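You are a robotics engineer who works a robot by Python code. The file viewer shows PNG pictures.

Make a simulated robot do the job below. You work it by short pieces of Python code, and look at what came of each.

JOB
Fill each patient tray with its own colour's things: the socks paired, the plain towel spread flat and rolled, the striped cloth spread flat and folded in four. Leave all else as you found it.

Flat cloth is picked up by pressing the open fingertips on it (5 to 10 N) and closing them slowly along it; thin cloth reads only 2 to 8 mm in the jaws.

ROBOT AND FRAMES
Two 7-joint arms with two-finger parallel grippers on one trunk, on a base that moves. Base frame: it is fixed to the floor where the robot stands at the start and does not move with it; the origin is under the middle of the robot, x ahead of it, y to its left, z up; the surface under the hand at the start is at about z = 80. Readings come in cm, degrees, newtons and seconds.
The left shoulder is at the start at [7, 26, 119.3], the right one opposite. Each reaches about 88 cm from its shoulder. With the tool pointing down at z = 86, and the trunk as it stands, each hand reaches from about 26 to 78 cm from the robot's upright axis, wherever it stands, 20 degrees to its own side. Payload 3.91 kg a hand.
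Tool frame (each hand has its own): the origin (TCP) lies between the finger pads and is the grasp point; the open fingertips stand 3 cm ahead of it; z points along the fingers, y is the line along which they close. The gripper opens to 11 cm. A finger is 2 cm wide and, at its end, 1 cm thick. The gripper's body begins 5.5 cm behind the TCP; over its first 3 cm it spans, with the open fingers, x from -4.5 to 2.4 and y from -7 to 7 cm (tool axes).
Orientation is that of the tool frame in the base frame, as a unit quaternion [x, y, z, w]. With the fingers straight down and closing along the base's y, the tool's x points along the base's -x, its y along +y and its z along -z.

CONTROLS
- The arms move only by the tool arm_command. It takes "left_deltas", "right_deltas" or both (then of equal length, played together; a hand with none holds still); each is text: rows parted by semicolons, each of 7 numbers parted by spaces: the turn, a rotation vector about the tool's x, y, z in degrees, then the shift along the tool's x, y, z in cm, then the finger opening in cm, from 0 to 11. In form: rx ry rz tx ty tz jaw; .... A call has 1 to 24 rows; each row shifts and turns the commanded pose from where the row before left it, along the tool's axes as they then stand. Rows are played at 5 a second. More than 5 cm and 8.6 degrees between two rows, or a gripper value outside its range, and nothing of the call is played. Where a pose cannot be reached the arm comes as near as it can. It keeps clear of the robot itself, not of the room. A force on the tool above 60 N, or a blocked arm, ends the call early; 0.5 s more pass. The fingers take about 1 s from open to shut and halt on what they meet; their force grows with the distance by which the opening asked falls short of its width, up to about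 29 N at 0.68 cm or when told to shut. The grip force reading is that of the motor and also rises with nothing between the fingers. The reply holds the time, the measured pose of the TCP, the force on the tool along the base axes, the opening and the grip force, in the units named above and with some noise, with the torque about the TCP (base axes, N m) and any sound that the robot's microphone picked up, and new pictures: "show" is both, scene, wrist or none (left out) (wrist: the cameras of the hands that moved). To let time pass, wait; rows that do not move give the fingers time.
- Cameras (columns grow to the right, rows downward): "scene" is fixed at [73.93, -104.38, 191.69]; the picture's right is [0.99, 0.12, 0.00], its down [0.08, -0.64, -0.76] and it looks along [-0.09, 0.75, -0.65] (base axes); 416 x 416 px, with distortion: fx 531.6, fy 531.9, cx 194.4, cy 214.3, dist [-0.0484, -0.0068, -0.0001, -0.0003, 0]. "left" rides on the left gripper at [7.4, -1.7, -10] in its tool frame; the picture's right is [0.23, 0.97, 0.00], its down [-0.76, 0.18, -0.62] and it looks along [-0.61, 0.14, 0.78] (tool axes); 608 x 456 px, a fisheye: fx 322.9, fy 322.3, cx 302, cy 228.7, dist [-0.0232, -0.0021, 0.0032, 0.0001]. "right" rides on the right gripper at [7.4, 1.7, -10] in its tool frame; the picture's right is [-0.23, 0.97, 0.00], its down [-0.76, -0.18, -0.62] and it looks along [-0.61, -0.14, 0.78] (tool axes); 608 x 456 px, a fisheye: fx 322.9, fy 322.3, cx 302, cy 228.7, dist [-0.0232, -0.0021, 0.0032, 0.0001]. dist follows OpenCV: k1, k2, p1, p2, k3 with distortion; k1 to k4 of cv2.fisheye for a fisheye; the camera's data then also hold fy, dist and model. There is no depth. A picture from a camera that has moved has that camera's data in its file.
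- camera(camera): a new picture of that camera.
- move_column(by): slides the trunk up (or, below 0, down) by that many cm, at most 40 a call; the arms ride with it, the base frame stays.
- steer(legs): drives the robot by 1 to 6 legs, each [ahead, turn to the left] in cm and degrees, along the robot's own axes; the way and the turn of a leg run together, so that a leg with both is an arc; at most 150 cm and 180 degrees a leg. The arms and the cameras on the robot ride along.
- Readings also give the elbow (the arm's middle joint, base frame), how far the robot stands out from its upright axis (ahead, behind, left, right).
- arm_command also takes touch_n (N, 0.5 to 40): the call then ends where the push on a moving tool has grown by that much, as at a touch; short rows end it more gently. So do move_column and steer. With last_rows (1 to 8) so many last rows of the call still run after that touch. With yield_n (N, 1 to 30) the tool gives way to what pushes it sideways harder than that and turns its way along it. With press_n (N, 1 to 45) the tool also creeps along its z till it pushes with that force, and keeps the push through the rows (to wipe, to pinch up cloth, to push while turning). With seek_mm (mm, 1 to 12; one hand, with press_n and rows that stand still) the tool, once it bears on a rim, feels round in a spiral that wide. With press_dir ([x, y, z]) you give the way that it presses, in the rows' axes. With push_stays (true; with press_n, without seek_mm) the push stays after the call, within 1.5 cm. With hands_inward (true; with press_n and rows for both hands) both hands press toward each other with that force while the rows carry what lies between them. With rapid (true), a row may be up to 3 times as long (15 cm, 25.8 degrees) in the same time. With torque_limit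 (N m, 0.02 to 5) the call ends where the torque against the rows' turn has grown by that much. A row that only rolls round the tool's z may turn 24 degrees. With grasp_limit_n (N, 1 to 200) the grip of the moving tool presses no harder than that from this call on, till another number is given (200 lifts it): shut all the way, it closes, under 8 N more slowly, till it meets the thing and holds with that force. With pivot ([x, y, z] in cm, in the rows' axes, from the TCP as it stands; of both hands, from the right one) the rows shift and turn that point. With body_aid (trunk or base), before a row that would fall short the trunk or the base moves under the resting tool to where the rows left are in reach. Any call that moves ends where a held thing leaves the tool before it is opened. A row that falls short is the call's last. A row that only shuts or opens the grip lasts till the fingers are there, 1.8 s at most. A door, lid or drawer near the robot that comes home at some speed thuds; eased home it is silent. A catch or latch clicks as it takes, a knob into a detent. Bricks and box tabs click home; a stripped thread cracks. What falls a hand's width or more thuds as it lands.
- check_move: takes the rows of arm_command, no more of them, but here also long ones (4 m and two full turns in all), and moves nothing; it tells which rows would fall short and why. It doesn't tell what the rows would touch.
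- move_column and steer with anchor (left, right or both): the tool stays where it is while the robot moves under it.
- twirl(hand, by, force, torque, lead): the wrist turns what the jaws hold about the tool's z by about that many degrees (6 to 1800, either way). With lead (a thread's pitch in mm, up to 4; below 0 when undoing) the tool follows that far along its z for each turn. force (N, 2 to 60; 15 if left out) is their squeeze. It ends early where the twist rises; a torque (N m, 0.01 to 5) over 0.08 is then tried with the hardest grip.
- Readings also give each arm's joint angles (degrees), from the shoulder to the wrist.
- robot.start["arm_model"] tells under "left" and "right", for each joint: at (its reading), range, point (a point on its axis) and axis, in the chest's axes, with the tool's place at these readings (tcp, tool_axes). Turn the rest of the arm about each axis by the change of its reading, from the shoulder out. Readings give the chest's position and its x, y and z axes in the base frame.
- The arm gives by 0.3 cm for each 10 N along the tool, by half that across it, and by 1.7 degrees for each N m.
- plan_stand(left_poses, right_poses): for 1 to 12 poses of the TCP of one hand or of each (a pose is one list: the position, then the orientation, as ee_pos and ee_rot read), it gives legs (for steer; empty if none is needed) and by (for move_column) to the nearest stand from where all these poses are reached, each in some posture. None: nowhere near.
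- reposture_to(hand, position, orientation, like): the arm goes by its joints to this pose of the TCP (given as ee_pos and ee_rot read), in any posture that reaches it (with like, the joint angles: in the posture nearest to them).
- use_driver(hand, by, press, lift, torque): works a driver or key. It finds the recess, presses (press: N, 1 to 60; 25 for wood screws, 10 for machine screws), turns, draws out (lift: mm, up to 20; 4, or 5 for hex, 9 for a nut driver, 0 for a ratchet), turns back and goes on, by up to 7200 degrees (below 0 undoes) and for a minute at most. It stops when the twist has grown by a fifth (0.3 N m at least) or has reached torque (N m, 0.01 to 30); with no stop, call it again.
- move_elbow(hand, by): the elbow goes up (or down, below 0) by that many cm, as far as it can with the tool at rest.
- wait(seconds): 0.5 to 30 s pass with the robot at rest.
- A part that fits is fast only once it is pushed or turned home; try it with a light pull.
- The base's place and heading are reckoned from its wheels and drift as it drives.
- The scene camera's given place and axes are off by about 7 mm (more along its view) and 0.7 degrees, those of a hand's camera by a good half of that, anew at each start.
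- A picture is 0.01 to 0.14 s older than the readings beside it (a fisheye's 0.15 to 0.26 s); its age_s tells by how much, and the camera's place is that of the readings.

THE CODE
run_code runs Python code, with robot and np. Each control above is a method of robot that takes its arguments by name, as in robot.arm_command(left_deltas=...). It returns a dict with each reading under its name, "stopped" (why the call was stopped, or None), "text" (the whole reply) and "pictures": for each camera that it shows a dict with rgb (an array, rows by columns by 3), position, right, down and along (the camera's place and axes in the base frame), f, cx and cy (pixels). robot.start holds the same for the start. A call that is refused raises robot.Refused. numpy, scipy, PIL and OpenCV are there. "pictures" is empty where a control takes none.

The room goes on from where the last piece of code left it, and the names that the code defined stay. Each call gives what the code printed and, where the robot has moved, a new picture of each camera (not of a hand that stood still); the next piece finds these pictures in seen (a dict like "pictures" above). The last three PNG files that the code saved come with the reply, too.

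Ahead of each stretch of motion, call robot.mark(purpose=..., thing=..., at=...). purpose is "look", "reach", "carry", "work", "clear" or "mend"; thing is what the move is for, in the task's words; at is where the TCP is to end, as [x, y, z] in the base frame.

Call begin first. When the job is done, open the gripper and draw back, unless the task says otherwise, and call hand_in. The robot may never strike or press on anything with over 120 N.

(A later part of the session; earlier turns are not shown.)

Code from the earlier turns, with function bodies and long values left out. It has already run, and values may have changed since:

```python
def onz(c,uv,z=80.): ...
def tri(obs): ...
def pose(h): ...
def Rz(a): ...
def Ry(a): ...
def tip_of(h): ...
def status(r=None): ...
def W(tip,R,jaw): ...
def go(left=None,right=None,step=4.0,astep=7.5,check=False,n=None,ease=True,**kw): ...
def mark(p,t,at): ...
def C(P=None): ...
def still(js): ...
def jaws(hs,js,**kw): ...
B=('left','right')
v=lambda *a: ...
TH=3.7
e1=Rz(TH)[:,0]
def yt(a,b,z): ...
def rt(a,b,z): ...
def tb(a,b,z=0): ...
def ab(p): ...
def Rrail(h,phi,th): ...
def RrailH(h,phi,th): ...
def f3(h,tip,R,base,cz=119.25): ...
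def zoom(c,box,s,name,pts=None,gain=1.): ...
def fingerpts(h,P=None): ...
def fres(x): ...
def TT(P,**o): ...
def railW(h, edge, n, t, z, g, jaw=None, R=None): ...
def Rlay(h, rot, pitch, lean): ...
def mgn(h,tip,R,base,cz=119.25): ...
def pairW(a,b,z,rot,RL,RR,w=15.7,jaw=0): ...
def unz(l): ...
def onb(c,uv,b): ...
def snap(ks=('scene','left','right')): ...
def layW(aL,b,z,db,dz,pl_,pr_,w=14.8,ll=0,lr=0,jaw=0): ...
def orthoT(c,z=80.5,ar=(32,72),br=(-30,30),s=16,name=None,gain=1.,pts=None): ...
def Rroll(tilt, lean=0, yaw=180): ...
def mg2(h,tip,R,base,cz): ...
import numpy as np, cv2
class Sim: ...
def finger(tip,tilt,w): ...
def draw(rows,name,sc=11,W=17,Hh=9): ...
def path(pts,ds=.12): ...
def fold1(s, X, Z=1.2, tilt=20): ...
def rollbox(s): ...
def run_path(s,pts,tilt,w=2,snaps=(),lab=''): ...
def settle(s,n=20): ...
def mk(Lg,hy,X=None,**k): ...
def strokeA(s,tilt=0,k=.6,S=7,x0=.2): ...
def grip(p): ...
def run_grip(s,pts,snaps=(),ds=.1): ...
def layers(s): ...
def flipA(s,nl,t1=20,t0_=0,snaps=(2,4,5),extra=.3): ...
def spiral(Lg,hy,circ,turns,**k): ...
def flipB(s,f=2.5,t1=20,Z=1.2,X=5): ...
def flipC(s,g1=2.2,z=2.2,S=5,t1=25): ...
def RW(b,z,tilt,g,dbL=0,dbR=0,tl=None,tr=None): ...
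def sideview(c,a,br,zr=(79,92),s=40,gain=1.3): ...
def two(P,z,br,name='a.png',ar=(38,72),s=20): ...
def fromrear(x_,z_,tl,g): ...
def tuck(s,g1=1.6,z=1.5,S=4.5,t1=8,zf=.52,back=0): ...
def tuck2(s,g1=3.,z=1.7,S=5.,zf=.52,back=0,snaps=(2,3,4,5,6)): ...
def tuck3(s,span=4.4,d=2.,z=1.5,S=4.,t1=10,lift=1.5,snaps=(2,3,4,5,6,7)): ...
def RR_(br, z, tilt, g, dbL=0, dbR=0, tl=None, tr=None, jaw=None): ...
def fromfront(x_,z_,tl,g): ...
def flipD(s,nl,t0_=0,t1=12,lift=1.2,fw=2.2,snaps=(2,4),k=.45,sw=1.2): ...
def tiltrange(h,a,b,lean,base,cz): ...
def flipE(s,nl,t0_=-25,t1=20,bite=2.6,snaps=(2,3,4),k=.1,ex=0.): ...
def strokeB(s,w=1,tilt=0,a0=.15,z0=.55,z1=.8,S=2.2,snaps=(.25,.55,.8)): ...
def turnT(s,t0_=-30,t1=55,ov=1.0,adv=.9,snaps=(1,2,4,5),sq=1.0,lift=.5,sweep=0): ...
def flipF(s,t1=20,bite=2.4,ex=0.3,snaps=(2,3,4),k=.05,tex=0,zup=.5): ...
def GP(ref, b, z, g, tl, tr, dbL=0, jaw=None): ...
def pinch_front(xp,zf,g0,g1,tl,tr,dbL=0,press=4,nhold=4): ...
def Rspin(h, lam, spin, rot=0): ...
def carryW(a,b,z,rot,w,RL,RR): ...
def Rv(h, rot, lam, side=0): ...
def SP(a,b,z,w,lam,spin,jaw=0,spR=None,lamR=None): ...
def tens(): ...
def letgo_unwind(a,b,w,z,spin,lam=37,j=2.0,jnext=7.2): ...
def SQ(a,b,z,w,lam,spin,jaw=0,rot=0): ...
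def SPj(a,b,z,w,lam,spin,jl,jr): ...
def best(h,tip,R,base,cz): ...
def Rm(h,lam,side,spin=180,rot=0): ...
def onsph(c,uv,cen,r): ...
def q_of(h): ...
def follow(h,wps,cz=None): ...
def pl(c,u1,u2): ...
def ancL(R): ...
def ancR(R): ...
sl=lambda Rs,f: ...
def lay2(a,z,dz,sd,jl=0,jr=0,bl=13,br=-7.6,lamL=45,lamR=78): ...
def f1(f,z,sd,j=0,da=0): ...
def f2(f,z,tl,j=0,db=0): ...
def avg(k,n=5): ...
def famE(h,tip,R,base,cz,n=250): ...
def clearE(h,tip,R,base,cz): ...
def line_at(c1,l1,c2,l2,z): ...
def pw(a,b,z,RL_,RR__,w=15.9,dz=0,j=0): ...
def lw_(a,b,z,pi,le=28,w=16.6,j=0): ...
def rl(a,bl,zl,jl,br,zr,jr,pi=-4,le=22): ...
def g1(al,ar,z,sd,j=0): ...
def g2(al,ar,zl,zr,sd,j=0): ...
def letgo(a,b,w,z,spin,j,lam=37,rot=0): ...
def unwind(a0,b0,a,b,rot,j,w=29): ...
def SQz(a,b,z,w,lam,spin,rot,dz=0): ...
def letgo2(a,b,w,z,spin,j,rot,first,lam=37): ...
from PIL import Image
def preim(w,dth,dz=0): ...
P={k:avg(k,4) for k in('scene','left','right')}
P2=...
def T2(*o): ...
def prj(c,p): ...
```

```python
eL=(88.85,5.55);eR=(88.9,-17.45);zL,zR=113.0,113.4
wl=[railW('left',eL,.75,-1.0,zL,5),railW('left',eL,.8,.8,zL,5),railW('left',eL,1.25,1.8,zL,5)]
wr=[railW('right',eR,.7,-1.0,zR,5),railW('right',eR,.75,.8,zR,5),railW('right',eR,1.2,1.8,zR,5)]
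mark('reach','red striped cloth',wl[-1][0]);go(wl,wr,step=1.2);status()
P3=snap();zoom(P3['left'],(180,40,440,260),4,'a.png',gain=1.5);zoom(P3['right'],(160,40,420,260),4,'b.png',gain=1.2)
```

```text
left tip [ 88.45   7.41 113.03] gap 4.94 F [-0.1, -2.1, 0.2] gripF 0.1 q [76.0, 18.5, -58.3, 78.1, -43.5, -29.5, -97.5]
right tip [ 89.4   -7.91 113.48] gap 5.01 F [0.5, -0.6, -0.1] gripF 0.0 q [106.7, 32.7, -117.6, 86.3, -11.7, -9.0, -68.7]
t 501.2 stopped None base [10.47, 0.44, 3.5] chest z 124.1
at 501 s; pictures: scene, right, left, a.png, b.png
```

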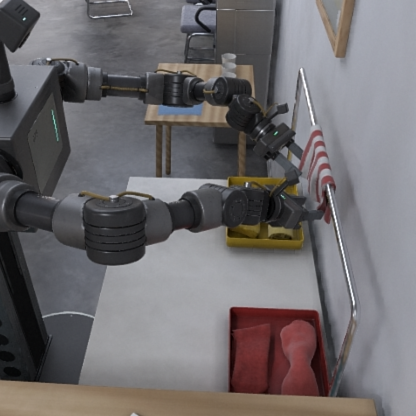

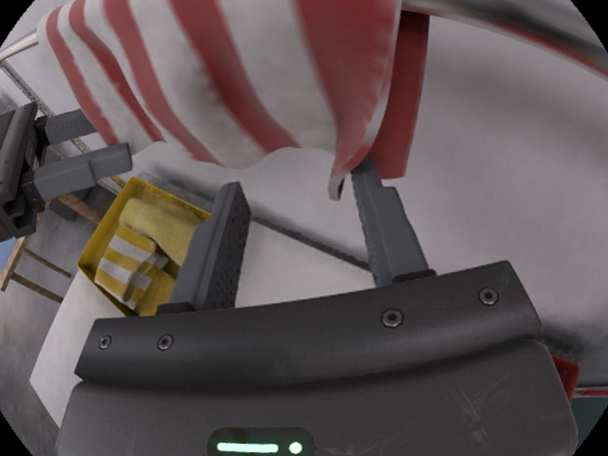

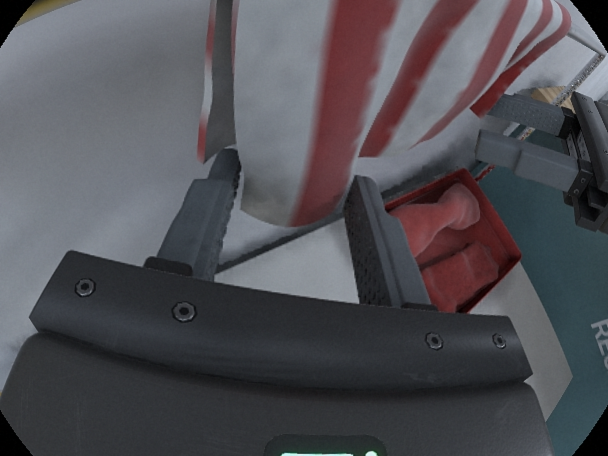

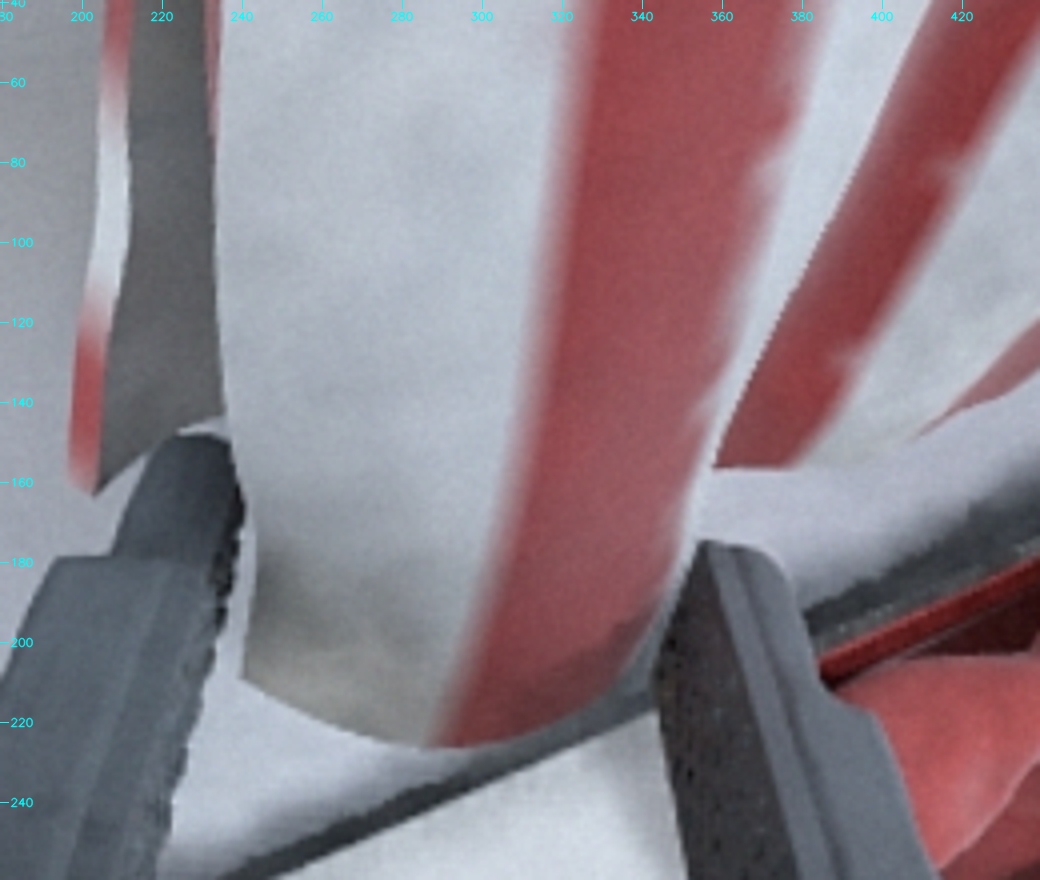

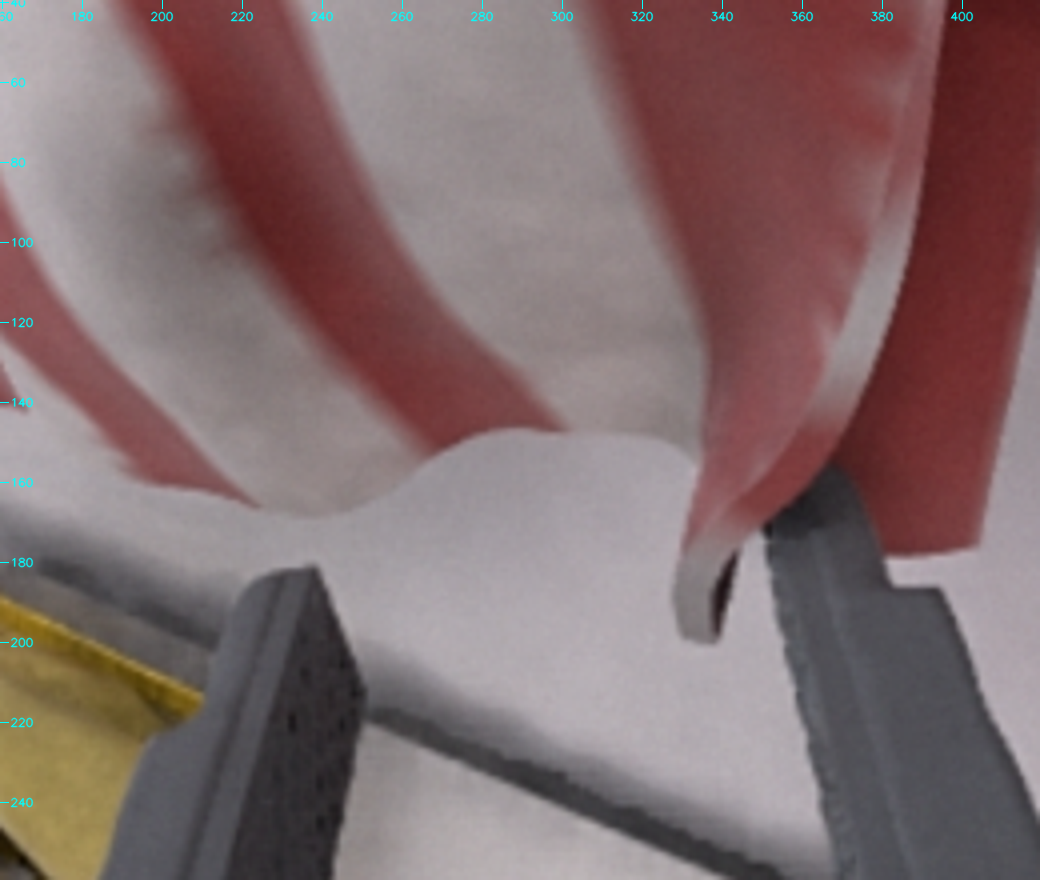

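```python
wl=[railW('left',eL,2.1,1.3,zL,5),railW('left',eL,2.3,1.6,zL,3.5),railW('left',eL,1.9,2.1,zL,1.8),railW('left',eL,1.5,2.5,zL,.3,jaw=0),railW('left',eL,1.5,2.5,zL,.3,jaw=0)]
wr=[railW('right',eR,1.8,1.9,zR,5),railW('right',eR,2.0,2.1,zR,3.5),railW('right',eR,1.7,2.5,zR,1.8),railW('right',eR,1.4,2.8,zR,.3,jaw=0),railW('right',eR,1.4,2.8,zR,.3,jaw=0)]
mark('reach','red striped cloth',wl[-1][0]);go(wl,wr,n=8,ease=False);status()
P3=snap();zoom(P3['left'],(180,40,440,260),4,'a.png',gain=1.5);zoom(P3['right'],(160,40,420,260),4,'b.png',gain=1.2)
```

```text
left tip [ 89.83   8.68 112.99] gap 0.73 F [0.0, -2.3, 0.4] gripF 10.6 q [76.3, 18.7, -58.4, 75.0, -41.9, -27.1, -99.7]
right tip [ 90.99  -8.65 113.31] gap 0.27 F [0.7, -0.4, -0.1] gripF 29.1 q [106.1, 31.9, -118.6, 81.8, -9.7, -5.2, -69.4]
t 504.2 stopped None base [10.47, 0.44, 3.5] chest z 124.11
at 504 s; pictures: scene, right, left, a.png, b.png
```

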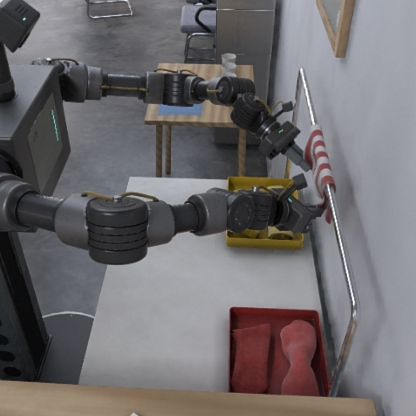

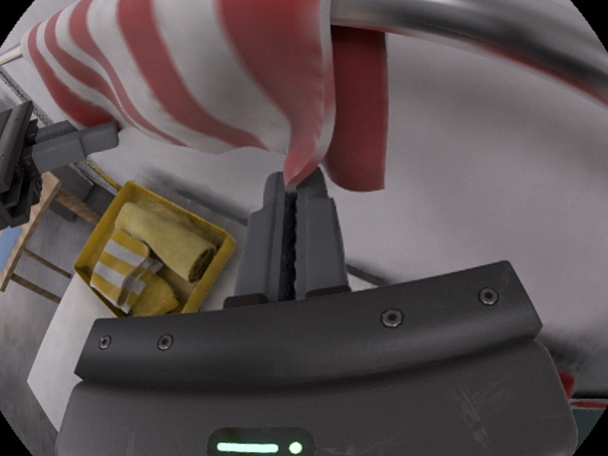

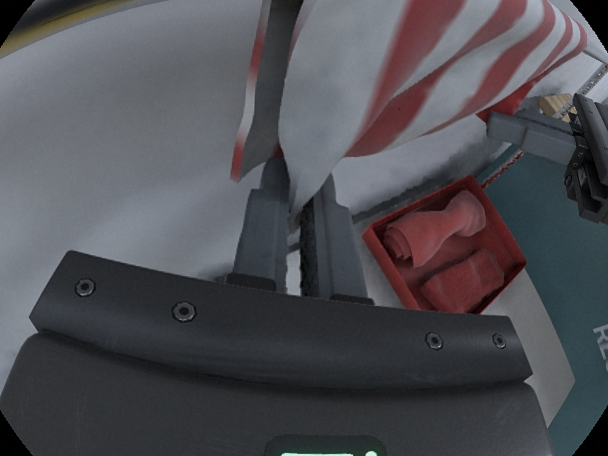

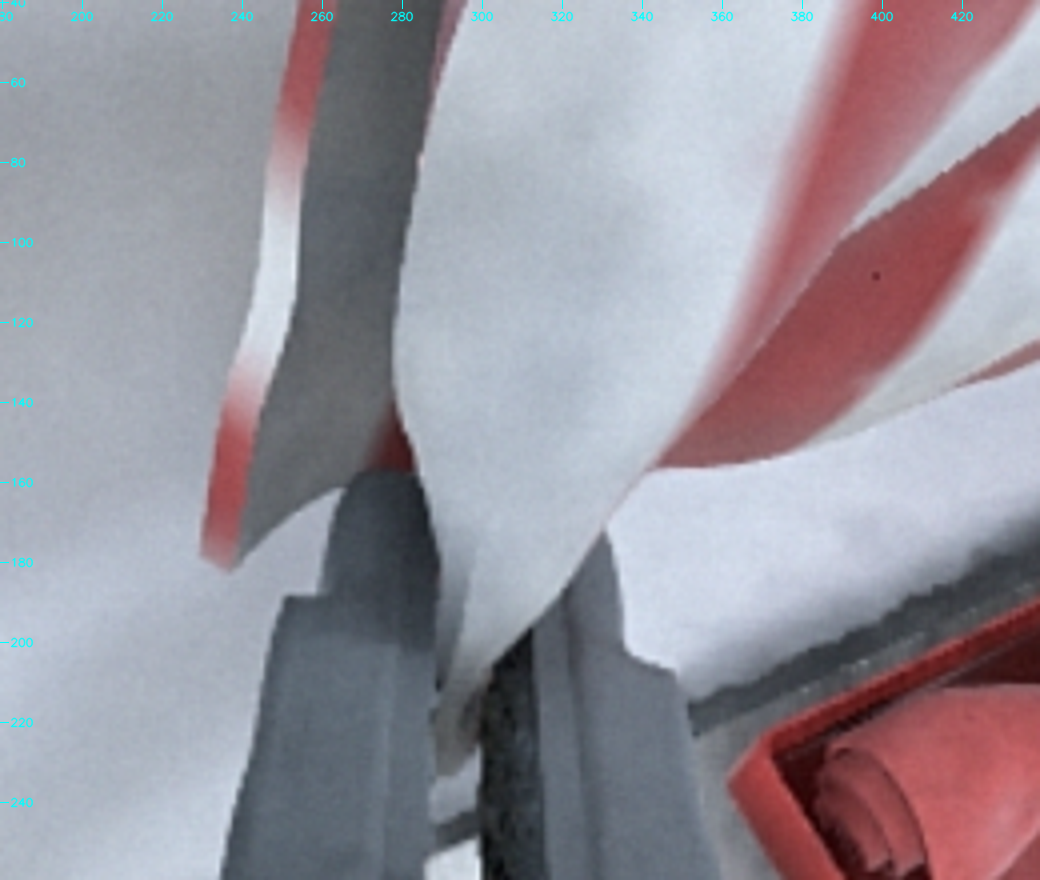

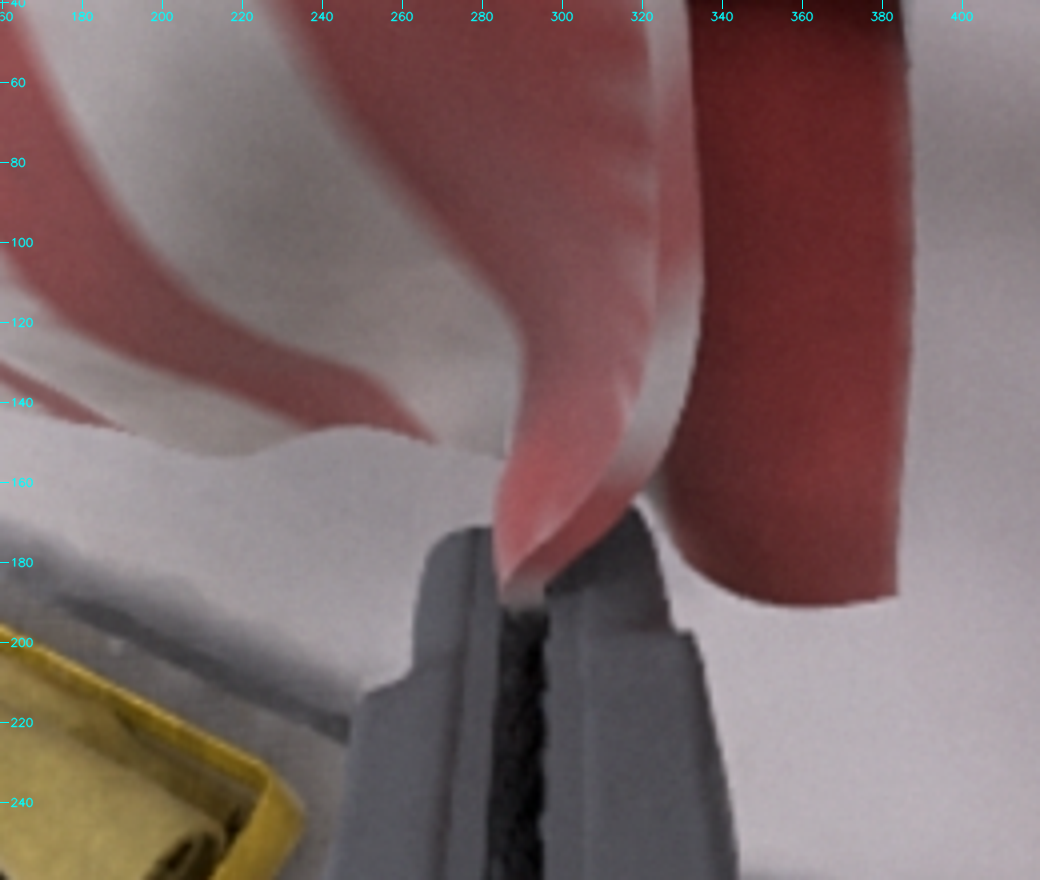

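```python
for h in B:
    for pi in(35,0):
        R=Rlay(h,0,pi,30);print(h,pi,(Rz(-TH)@R).round(2).T.tolist())
    print('rail',(Rz(-TH)@pose(h)[1]).round(2).T.tolist(),ab(tip_of(h)))
import linecache
ks=[k for k in linecache.cache if 'lw_(' in ''.join(linecache.cache[k][2] if len(linecache.cache[k])>2 else [])]
print(ks[-12:])
```

```text
left 35 [[0.82, -0.0, 0.57], [-0.29, -0.87, 0.41], [0.5, -0.5, -0.71]]
left 0 [[1.0, -0.0, 0.0], [-0.0, -0.87, 0.5], [-0.0, -0.5, -0.87]]
rail [[0.35, -0.24, 0.91], [-0.57, -0.82, 0.01], [0.74, -0.52, -0.42]] [ 90.2    2.87 112.99]
right 35 [[0.82, -0.0, 0.57], [0.29, -0.87, -0.41], [0.5, 0.5, -0.71]]
right 0 [[1.0, -0.0, -0.0], [-0.0, -0.87, -0.5], [0.0, 0.5, -0.87]]
rail [[0.34, 0.24, 0.91], [0.58, -0.82, -0.0], [0.74, 0.53, -0.42]] [ 90.25 -14.51 113.31]
['code157', 'code209']
at 504 s; pictures: none, as the robot has not moved
```

```python
RLr,RRr=pose('left')[1],pose('right')[1]
RLa,RRa=Rlay('left',0,38,30),Rlay('right',0,38,30)
s1=[pw(85,-5.8,113.3,RLr,RRr,17.4,.2),pw(75,-5.7,114.5,sl([RLr,RLa],.5),sl([RRr,RRa],.5),17.5,.1),pw(68,-5.6,114,sl([RLr,RLa],.9),sl([RRr,RRa],.9),17.6,0),pw(65,-5.6,111,RLa,RRa,17.7,0)]
follow('left',unz(s1)[0]);follow('right',unz(s1)[1])
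c=go(*unz(s1),check=True);print(c['text'][:200])
if 'every row' in c['text']:
    mark('work','red striped cloth',s1[-1][0][0])
    go(*unz(s1),step=2.8);status()
    P=snap();zoom(P['scene'],(170,130,340,310),5,'c.png',gain=1.1)
```

```text
left [ 74  23 -57  89 -47 -34 -92] mg 37 elbow [ 53.  38. 116.]
left [ 78  22 -51 106 -78 -36 -48] mg 5 elbow [ 53.  38. 119.]
left [ 87  25 -59 117 -84 -25 -18] mg 0 elbow [ 53.  39. 124.]
left [ 85  25 -62 124 -84 -26 -10] mg 0 elbow [ 53.  39. 123.]
right [ 109   37 -119   95  -11  -13  -69] mg 28 elbow [ 48. -47. 133.]
right [ 118   42 -116  113  -28  -15  -43] mg 30 elbow [ 45. -49. 137.]
right [ 122   44 -115  123  -37  -11  -24] mg 21 elbow [ 43. -50. 139.]
right [ 120   45 -116  128  -37  -15  -20] mg 15 elbow [ 43. -51. 138.]
8 rows; every row is in reach
every row is in reach
left tip [ 64.71   7.51 110.92] gap 0.55 F [-0.5, -1.9, 0.0] gripF 9.7 q [95.3, 28.5, -77.2, 124.5, -70.8, -24.7, -8.4]
right tip [ 65.73 -10.16 111.01] gap 0.3 F [0.7, -0.2, -0.2] gripF 12.3 q [121.7, 44.4, -117.2, 129.6, -36.8, -16.1, -18.8]
t 506.9 stopped None base [10.48, 0.44, 3.5] chest z 124.0
at 509 s; pictures: scene, right, left, c.png
```

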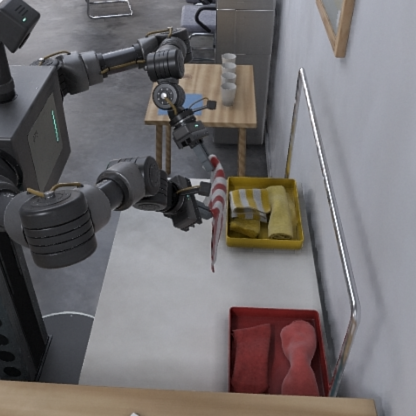

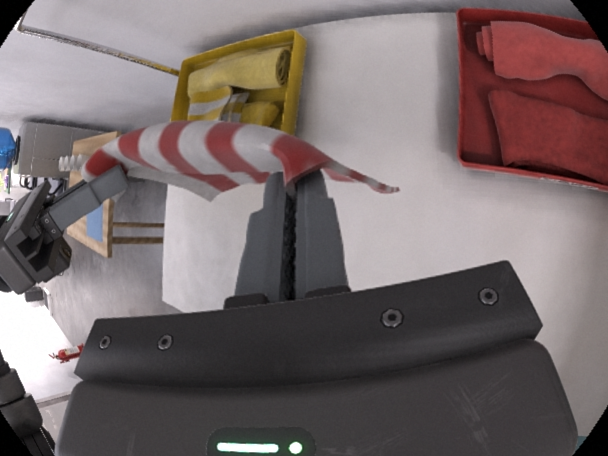

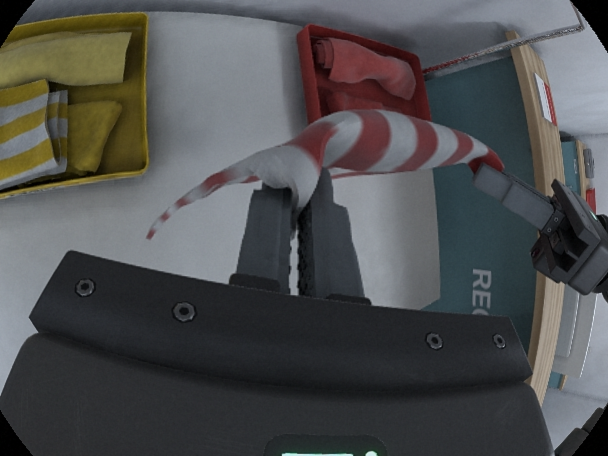

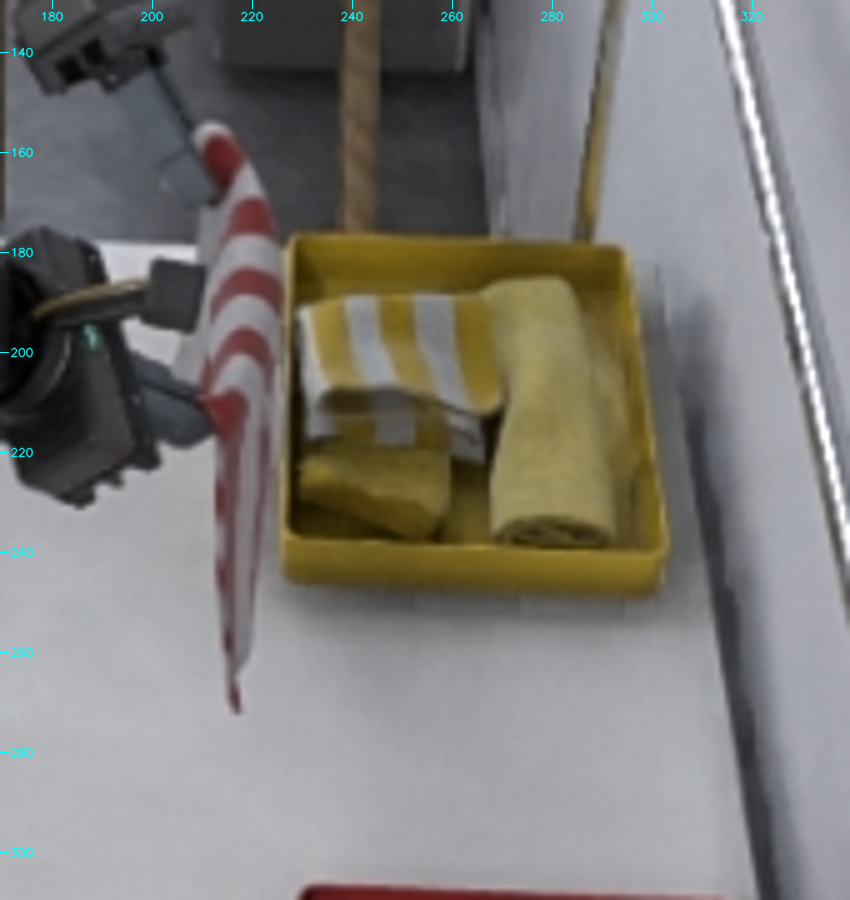

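```python
P=snap()
print(TT(P,right=(398,189.5),scene=(217,272)),TT(P,left=(149,238),right=(211,200)),TT(P,left=(149,238),scene=(204.5,203)))
Image.fromarray(np.hstack([zoom(P['left'],(130,100,360,260),4,None,gain=1.5),zoom(P['right'],(180,100,410,260),4,None,gain=1.2)])).save('a.png')
print(ab(tip_of('left')),ab(tip_of('right')),tens())
```

```text
(array([ 66.83, -13.53,  90.03]), [0.55, 0.55]) (array([62.49,  8.78, 94.98]), [0.07, 0.07]) (array([62.81,  8.77, 94.97]), [0.39, 0.39])
[ 65.06   3.32 110.92] [ 64.93 -14.38 111.01] 0.8
at 511 s; pictures: a.png
```

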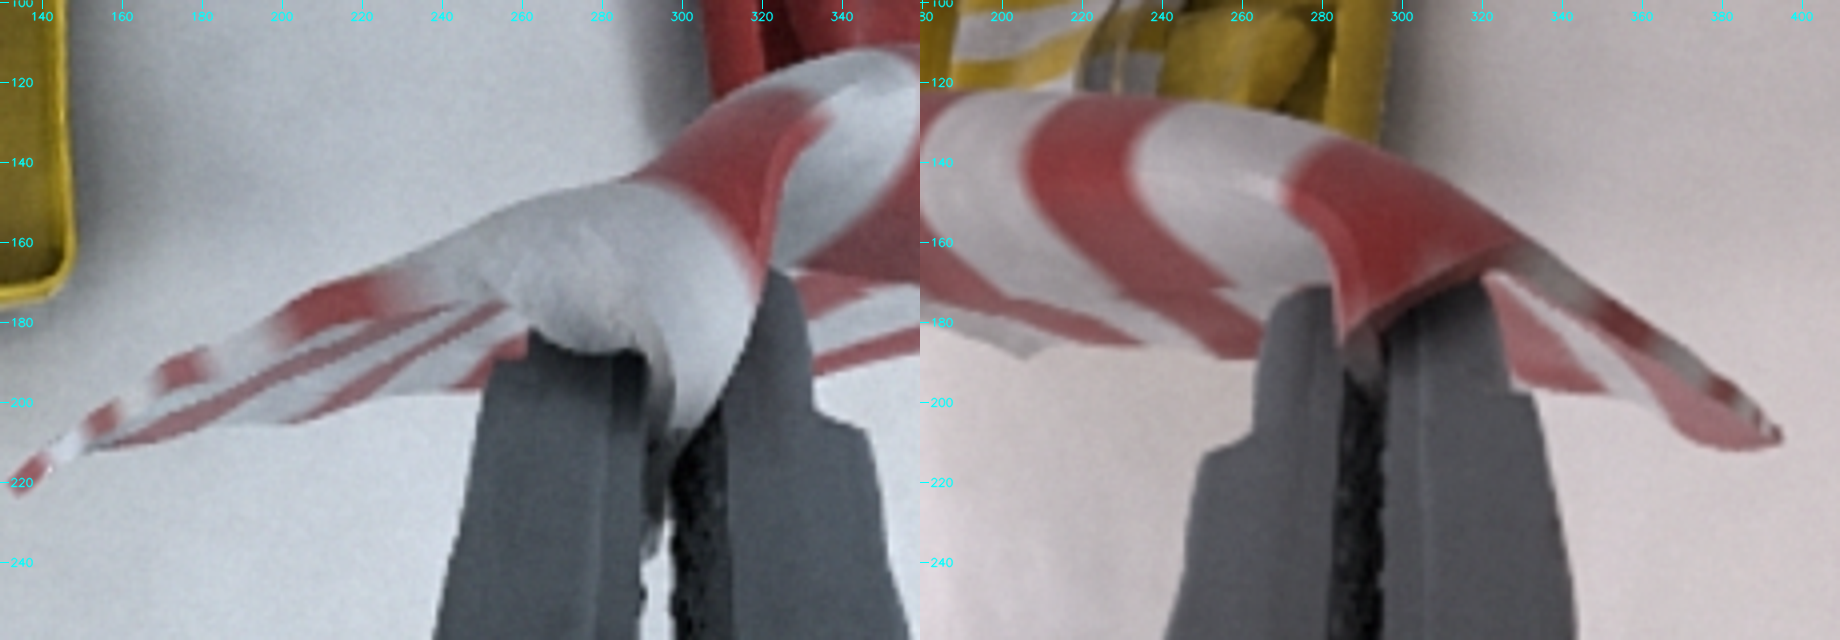

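```python
ims=[]
for i in range(4):
    P=snap();ims.append(np.hstack([zoom(P['left'],(110,100,360,260),3,None,gain=1.5),zoom(P['right'],(180,100,430,260),3,None,gain=1.2)]))
Image.fromarray(np.vstack(ims[1:])).save('a.png');zoom(P['scene'],(180,140,260,290),6,'c.png',gain=1.1);
```

```text
at 511 s; pictures: a.png, c.png
```

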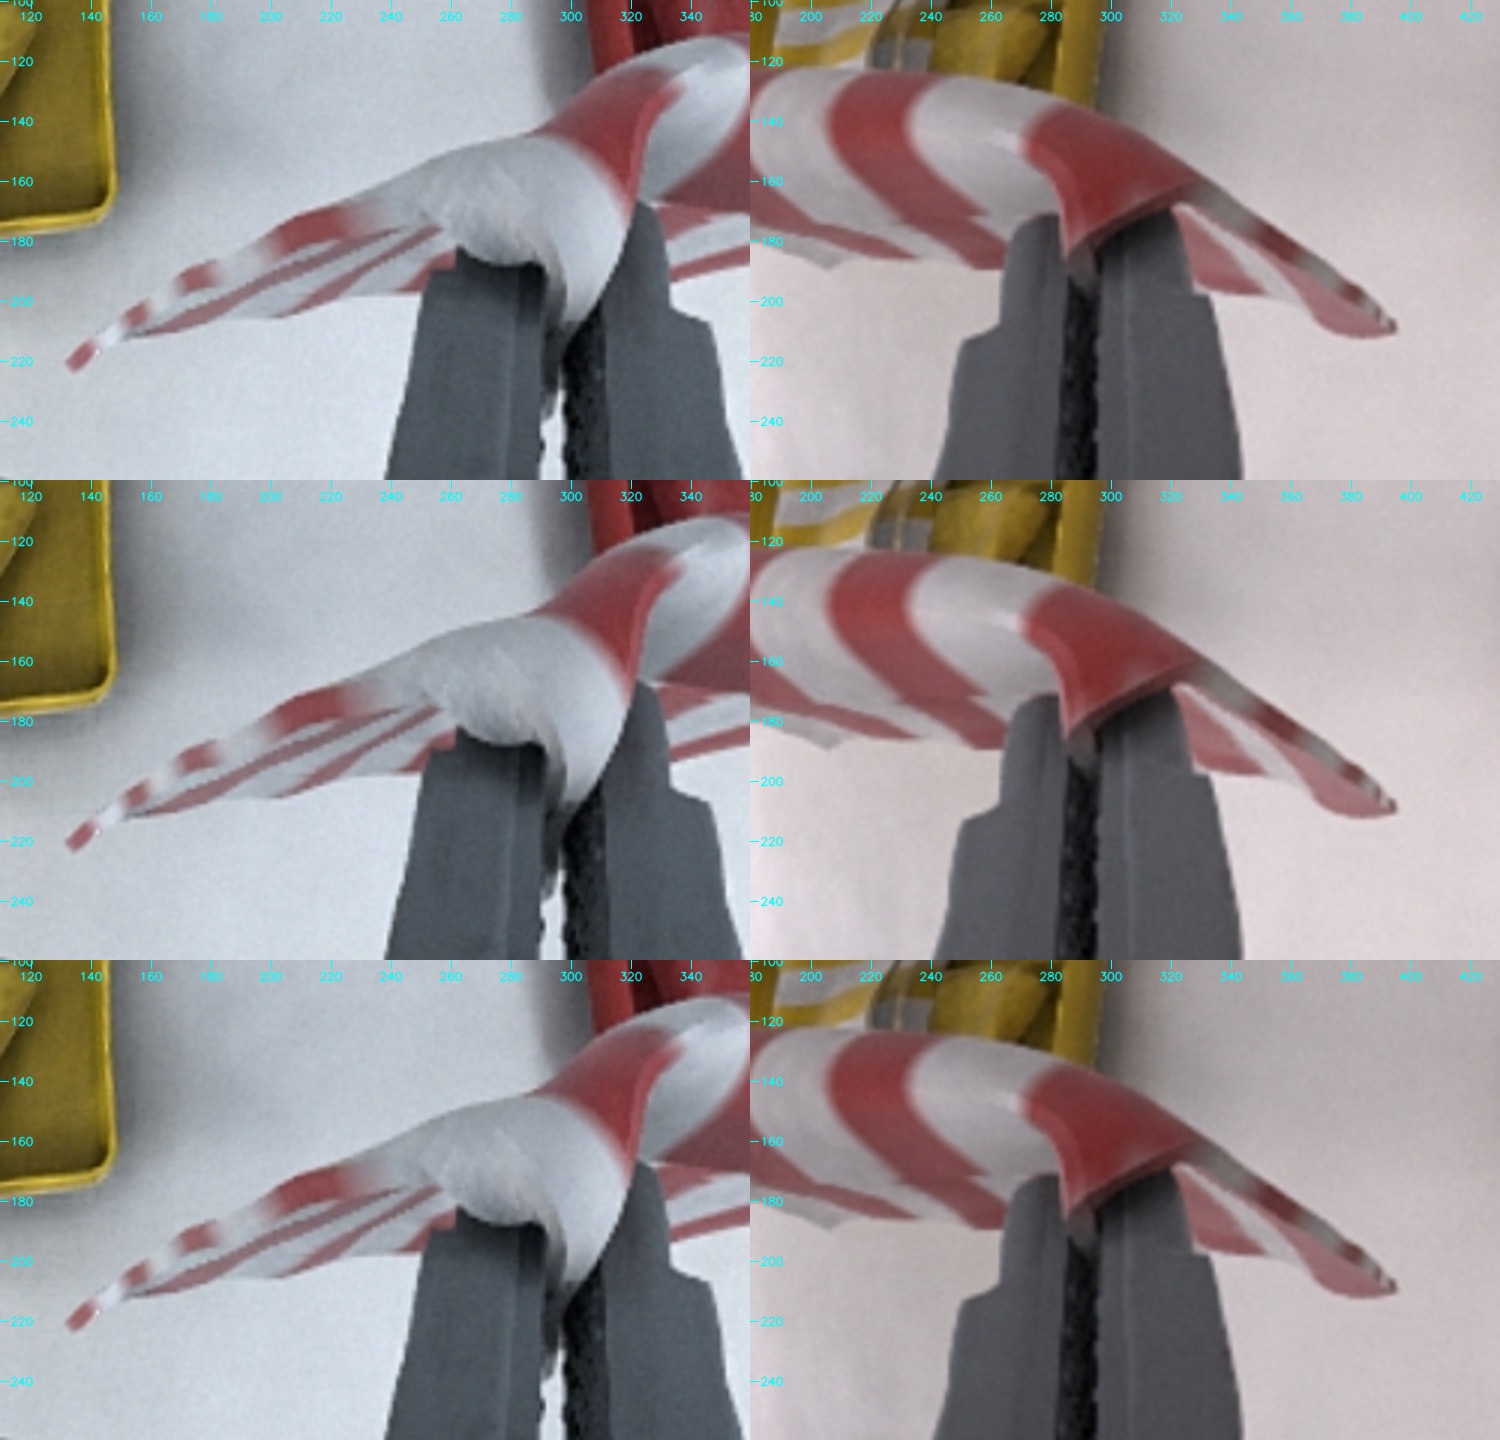

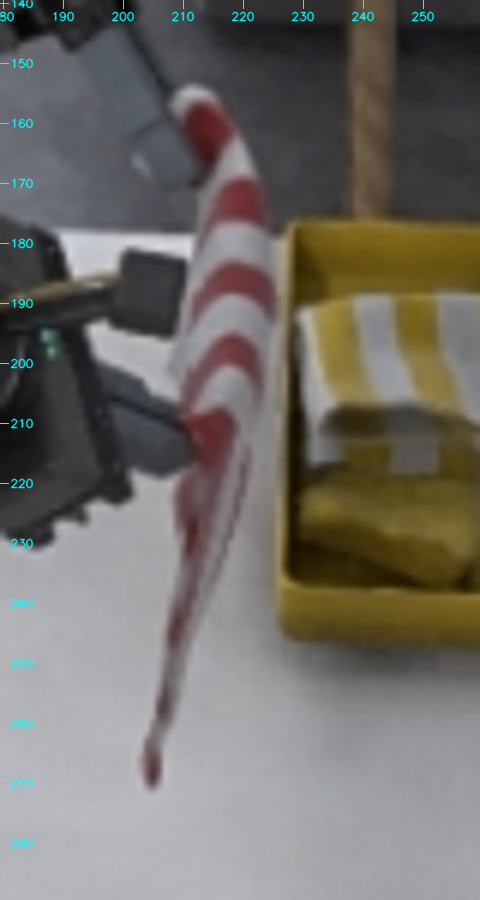

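```python
print(TT(P,right=(395,209),scene=(205,270.5)),TT(P,left=(134,222),right=(206,189)),TT(P,left=(134,222),scene=(207.5,201)))
```

```text
(array([ 64.22, -13.65,  90.63]), [0.03, 0.03]) (array([63.94,  9.88, 95.06]), [0.03, 0.03]) (array([63.99,  9.88, 94.8 ]), [0.03, 0.03])
at 511 s; pictures: none, as the robot has not moved
```

```python
def ly(a,z,pi,le,ph,d=2.9,bl=3.1,br=-14.4,jl=0,jr=0):
    ph=np.radians(ph)
    return W(tb(a+d*np.sin(ph),bl,z-d*np.cos(ph)),Rlay('left',0,pi,le),jl),W(tb(a,br,z),Rlay('right',0,pi,le),jr)
s=[ly(67,105,34,30,0),ly(66.2,101.6,30,30,5),ly(62,98,25,29,20),ly(54.5,92,17,27,42),ly(47,86,8,24,65),ly(43.2,82.7,2,22,88),ly(41,82.4,-3,22,90)]
follow('left',unz(s)[0]);follow('right',unz(s)[1])
c=go(*unz(s),check=True);print(c['text'][:400])
```

```text
left [ 83  29 -80 117 -62 -29 -23] mg 21 elbow [ 52.  41. 121.]
left [ 80  29 -81 114 -60 -28 -25] mg 23 elbow [ 52.  41. 119.]
left [ 78  29 -82 117 -62 -28 -20] mg 21 elbow [ 52.  41. 117.]
left [ 73  27 -86 122 -65 -30 -11] mg 19 elbow [ 51.  40. 114.]
left [ 69  24 -90 124 -67 -31  -3] mg 16 elbow [ 51.  38. 111.]
left [ 67  22 -92 124 -69 -29   2] mg 15 elbow [ 51.  37. 110.]
left [ 66  22 -92 124 -69 -25   4] mg 15 elbow [ 51.  37. 109.]
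right [ 113   43 -119  122  -32  -15  -26] mg 22 elbow [ 45. -50. 134.]
right [ 109   42 -120  121  -31  -14  -26] mg 23 elbow [ 46. -50. 132.]
right [ 107   42 -122  125  -32  -17  -23] mg 18 elbow [ 46. -50. 131.]
right [ 101   41 -125  132  -32  -23  -18] mg 11 elbow [ 47. -49. 128.]
right [  93   37 -129  135  -33  -29  -12] mg 8 elbow [ 49. -47. 124.]
right [  89   34 -131  135  -33  -29  -10] mg 9 elbow [ 50. -45. 121.]
right [  88   33 -131  135  -34  -26   -7] mg 9 elbow [ 50. -45. 121.]
12 rows; every row is in reach
every row is in reach
at 511 s; pictures: scene
```

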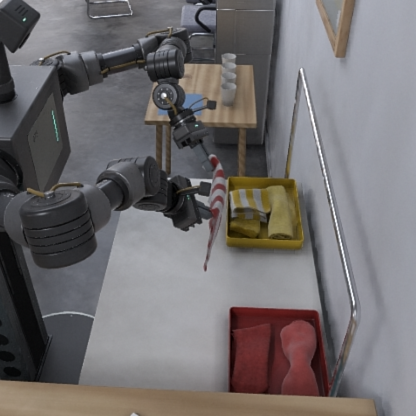

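```python
mark('work','red striped cloth',s[-1][0][0])
go(*unz(s),step=2.6);status()
P=snap();two(P,80.5,(-24,14),'a.png',ar=(34,70),s=16)
Image.fromarray(np.hstack([zoom(P['left'],(160,40,460,280),3,None,gain=1.5),zoom(P['right'],(130,40,430,280),3,None,gain=1.2)])).save('b.png')
```

```text
left tip [43.59  5.97 82.44] gap 0.55 F [-1.2, -1.8, 0.2] gripF 9.8 q [66.3, 22.3, -92.7, 124.6, -68.6, -24.7, 3.3]
right tip [ 41.84 -11.67  82.4 ] gap 0.3 F [0.5, 0.0, 0.3] gripF 12.3 q [84.9, 35.3, -125.8, 135.5, -38.7, -26.3, -6.9]
t 515.4 stopped None base [10.47, 0.44, 3.5] chest z 124.04
at 516 s; pictures: scene, right, left, a.png, b.png
```

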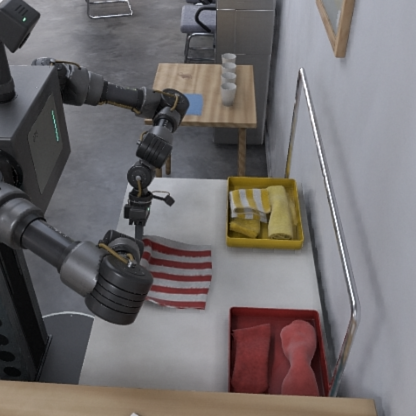

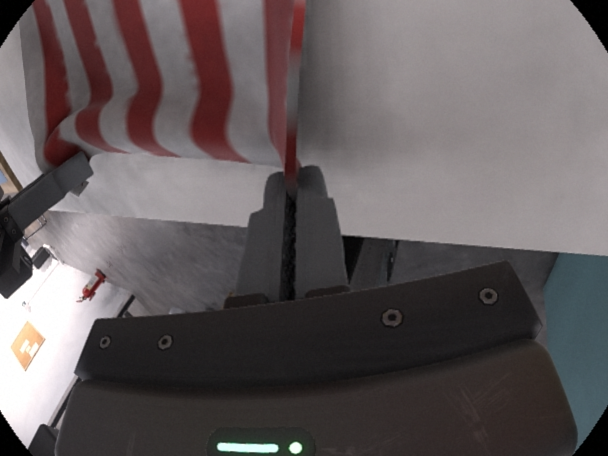

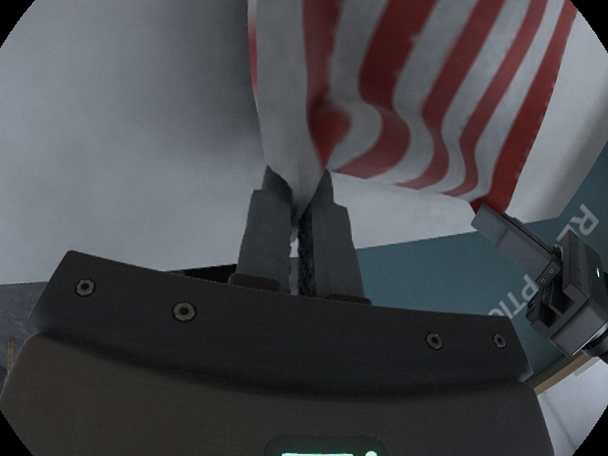

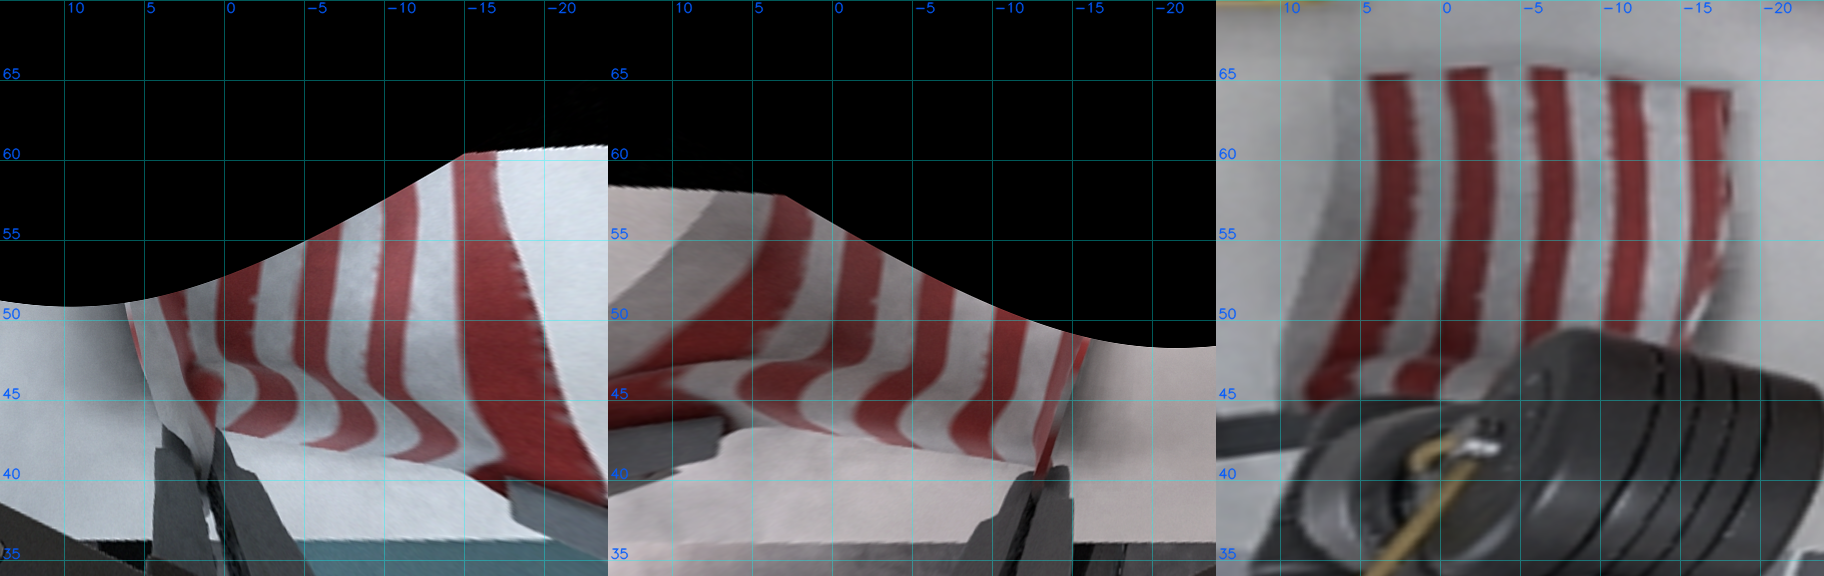

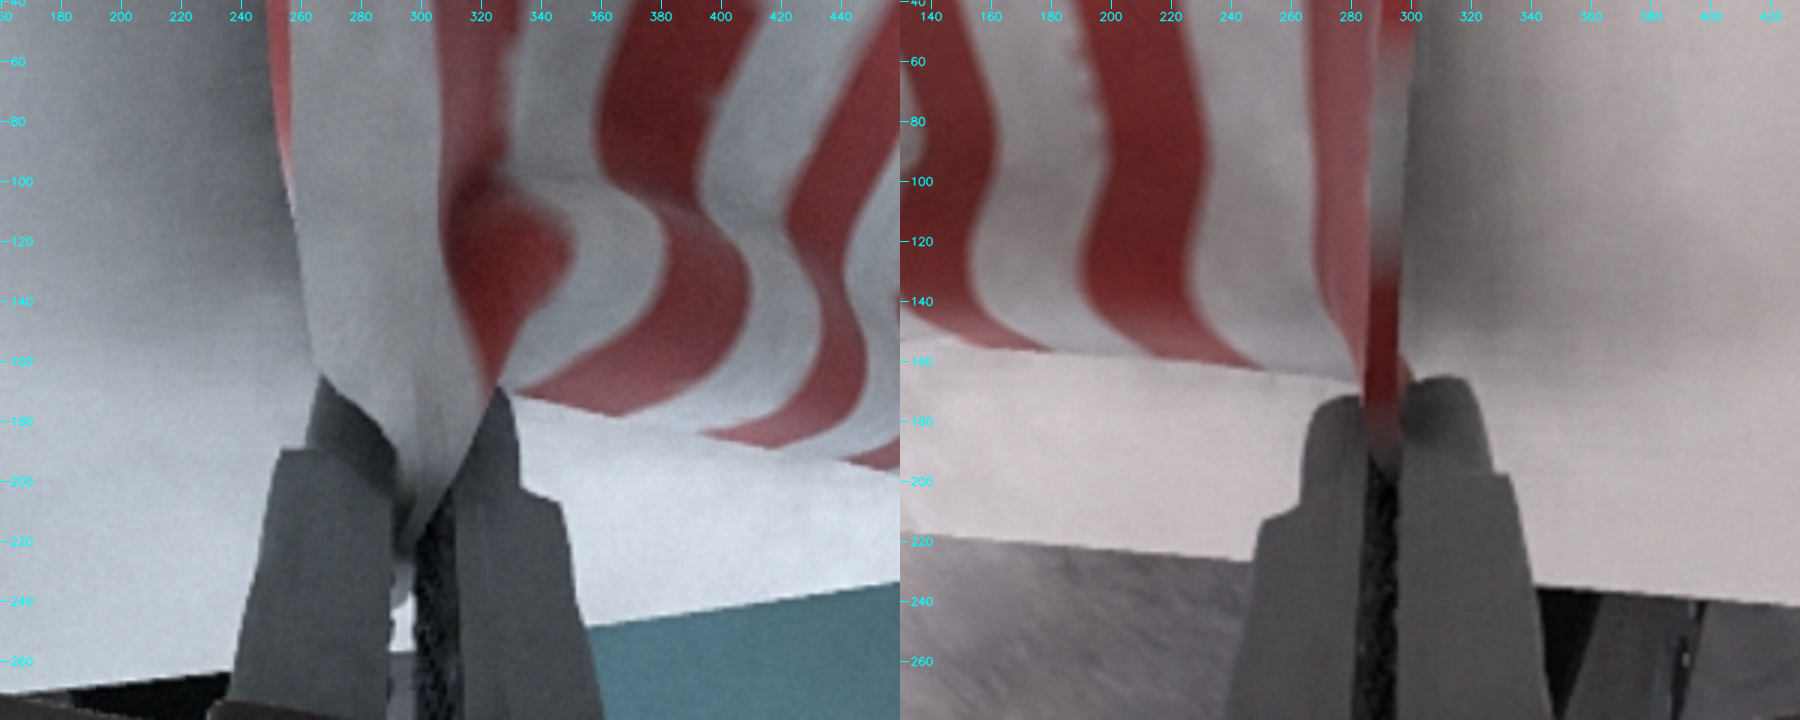

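```python
def rl2(al,bl,zl,jl,ar,br,zr,jr,pi=-4,le=22):return W(tb(al,bl,zl),Rlay('left',0,pi,le),jl),W(tb(ar,br,zr),Rlay('right',0,pi,le),jr)
s=[rl2(40.9,3.4,82.6,0,40.1,-14.4,82.2,0,-6)]
rel=[rl2(40.9,4.3,82.8,3.2,40.1,-14.9,82.2,1.5,-6),rl2(40.9,5.5,83.1,5.6,40.1,-15.6,82.2,2.8,-6),rl2(40.9,7.5,83.2,5.6,40.1,-17,82.2,2.8,-5),rl2(40.9,10.8,83.3,5.6,40.1,-18.7,82.4,2.8,-4),rl2(41.3,11.3,86,5,40.5,-18.9,85,2.8,-2)]
c=go(*unz(s+rel),check=True);print(c['text'][:200])
for nm,R in(('L0',('left',Rv('left',0,78,0),6)),('L180',('left',Rm('left',82,0),6)),('R0',('right',Rv('right',0,78,0),-16)),('R180',('right',Rm('right',84,0),-16))):
    print(nm);follow(R[0],[W(tb(41.5,R[2],81),R[1],3),W(tb(61,R[2],81.7),Rz(TH)@Ry(14)@Rz(-TH)@R[1],3)])
if 'every row' in c['text']:
    mark('work','red striped cloth',s[-1][0][0])
    go(*unz(s),step=1.2)
    P1=snap(('left','right'))
    mark('clear','red striped cloth',rel[-1][0][0])
    go(*unz(rel),n=9,ease=False);status()
    P=snap();two(P,80.5,(-24,14),'a.png',ar=(34,70),s=16)
    Image.fromarray(np.hstack([P1['left']['rgb'],P1['right']['rgb']])).save('b.png')
```

```text
6 rows; every row is in reach
every row is in reach
L0
left [  71   16 -102  129  -76  -30  -71] mg 8 elbow [ 53.  33. 111.]
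left [  78   12  -98   74  -73    9 -116] mg 11 elbow [ 54.  31. 116.]
L180
left [ 69  12 -99 127 -84 -28 114] mg 0 elbow [ 53.  31. 110.]
left [ 77   9 -94  70 -79   6  62] mg 4 elbow [ 54.  29. 115.]
R0
right [  87   27 -128  135  -48  -31  -85] mg 9 elbow [ 52. -41. 120.]
right [  91   20 -125   85  -50   22 -111] mg 21 elbow [ 54. -37. 123.]
R180
right [  92   17 -134  134  -49  -29  105] mg 9 elbow [ 54. -35. 123.]
right [  95   14 -132   84  -48   23   73] mg 15 elbow [ 55. -33. 125.]
left tip [40.38 13.94 86.  ] gap 5.04 F [-1.1, -1.7, -0.2] gripF 0.1 q [69.2, 35.4, -91.7, 140.1, -70.8, -23.7, 7.1]
right tip [ 41.59 -16.32  85.01] gap 2.82 F [0.4, -0.2, 0.3] gripF 0.0 q [86.6, 46.4, -122.5, 140.7, -43.8, -23.6, -10.4]
t 519.1 stopped None base [10.47, 0.44, 3.5] chest z 124.09
at 519 s; pictures: scene, right, left, a.png, b.png
```

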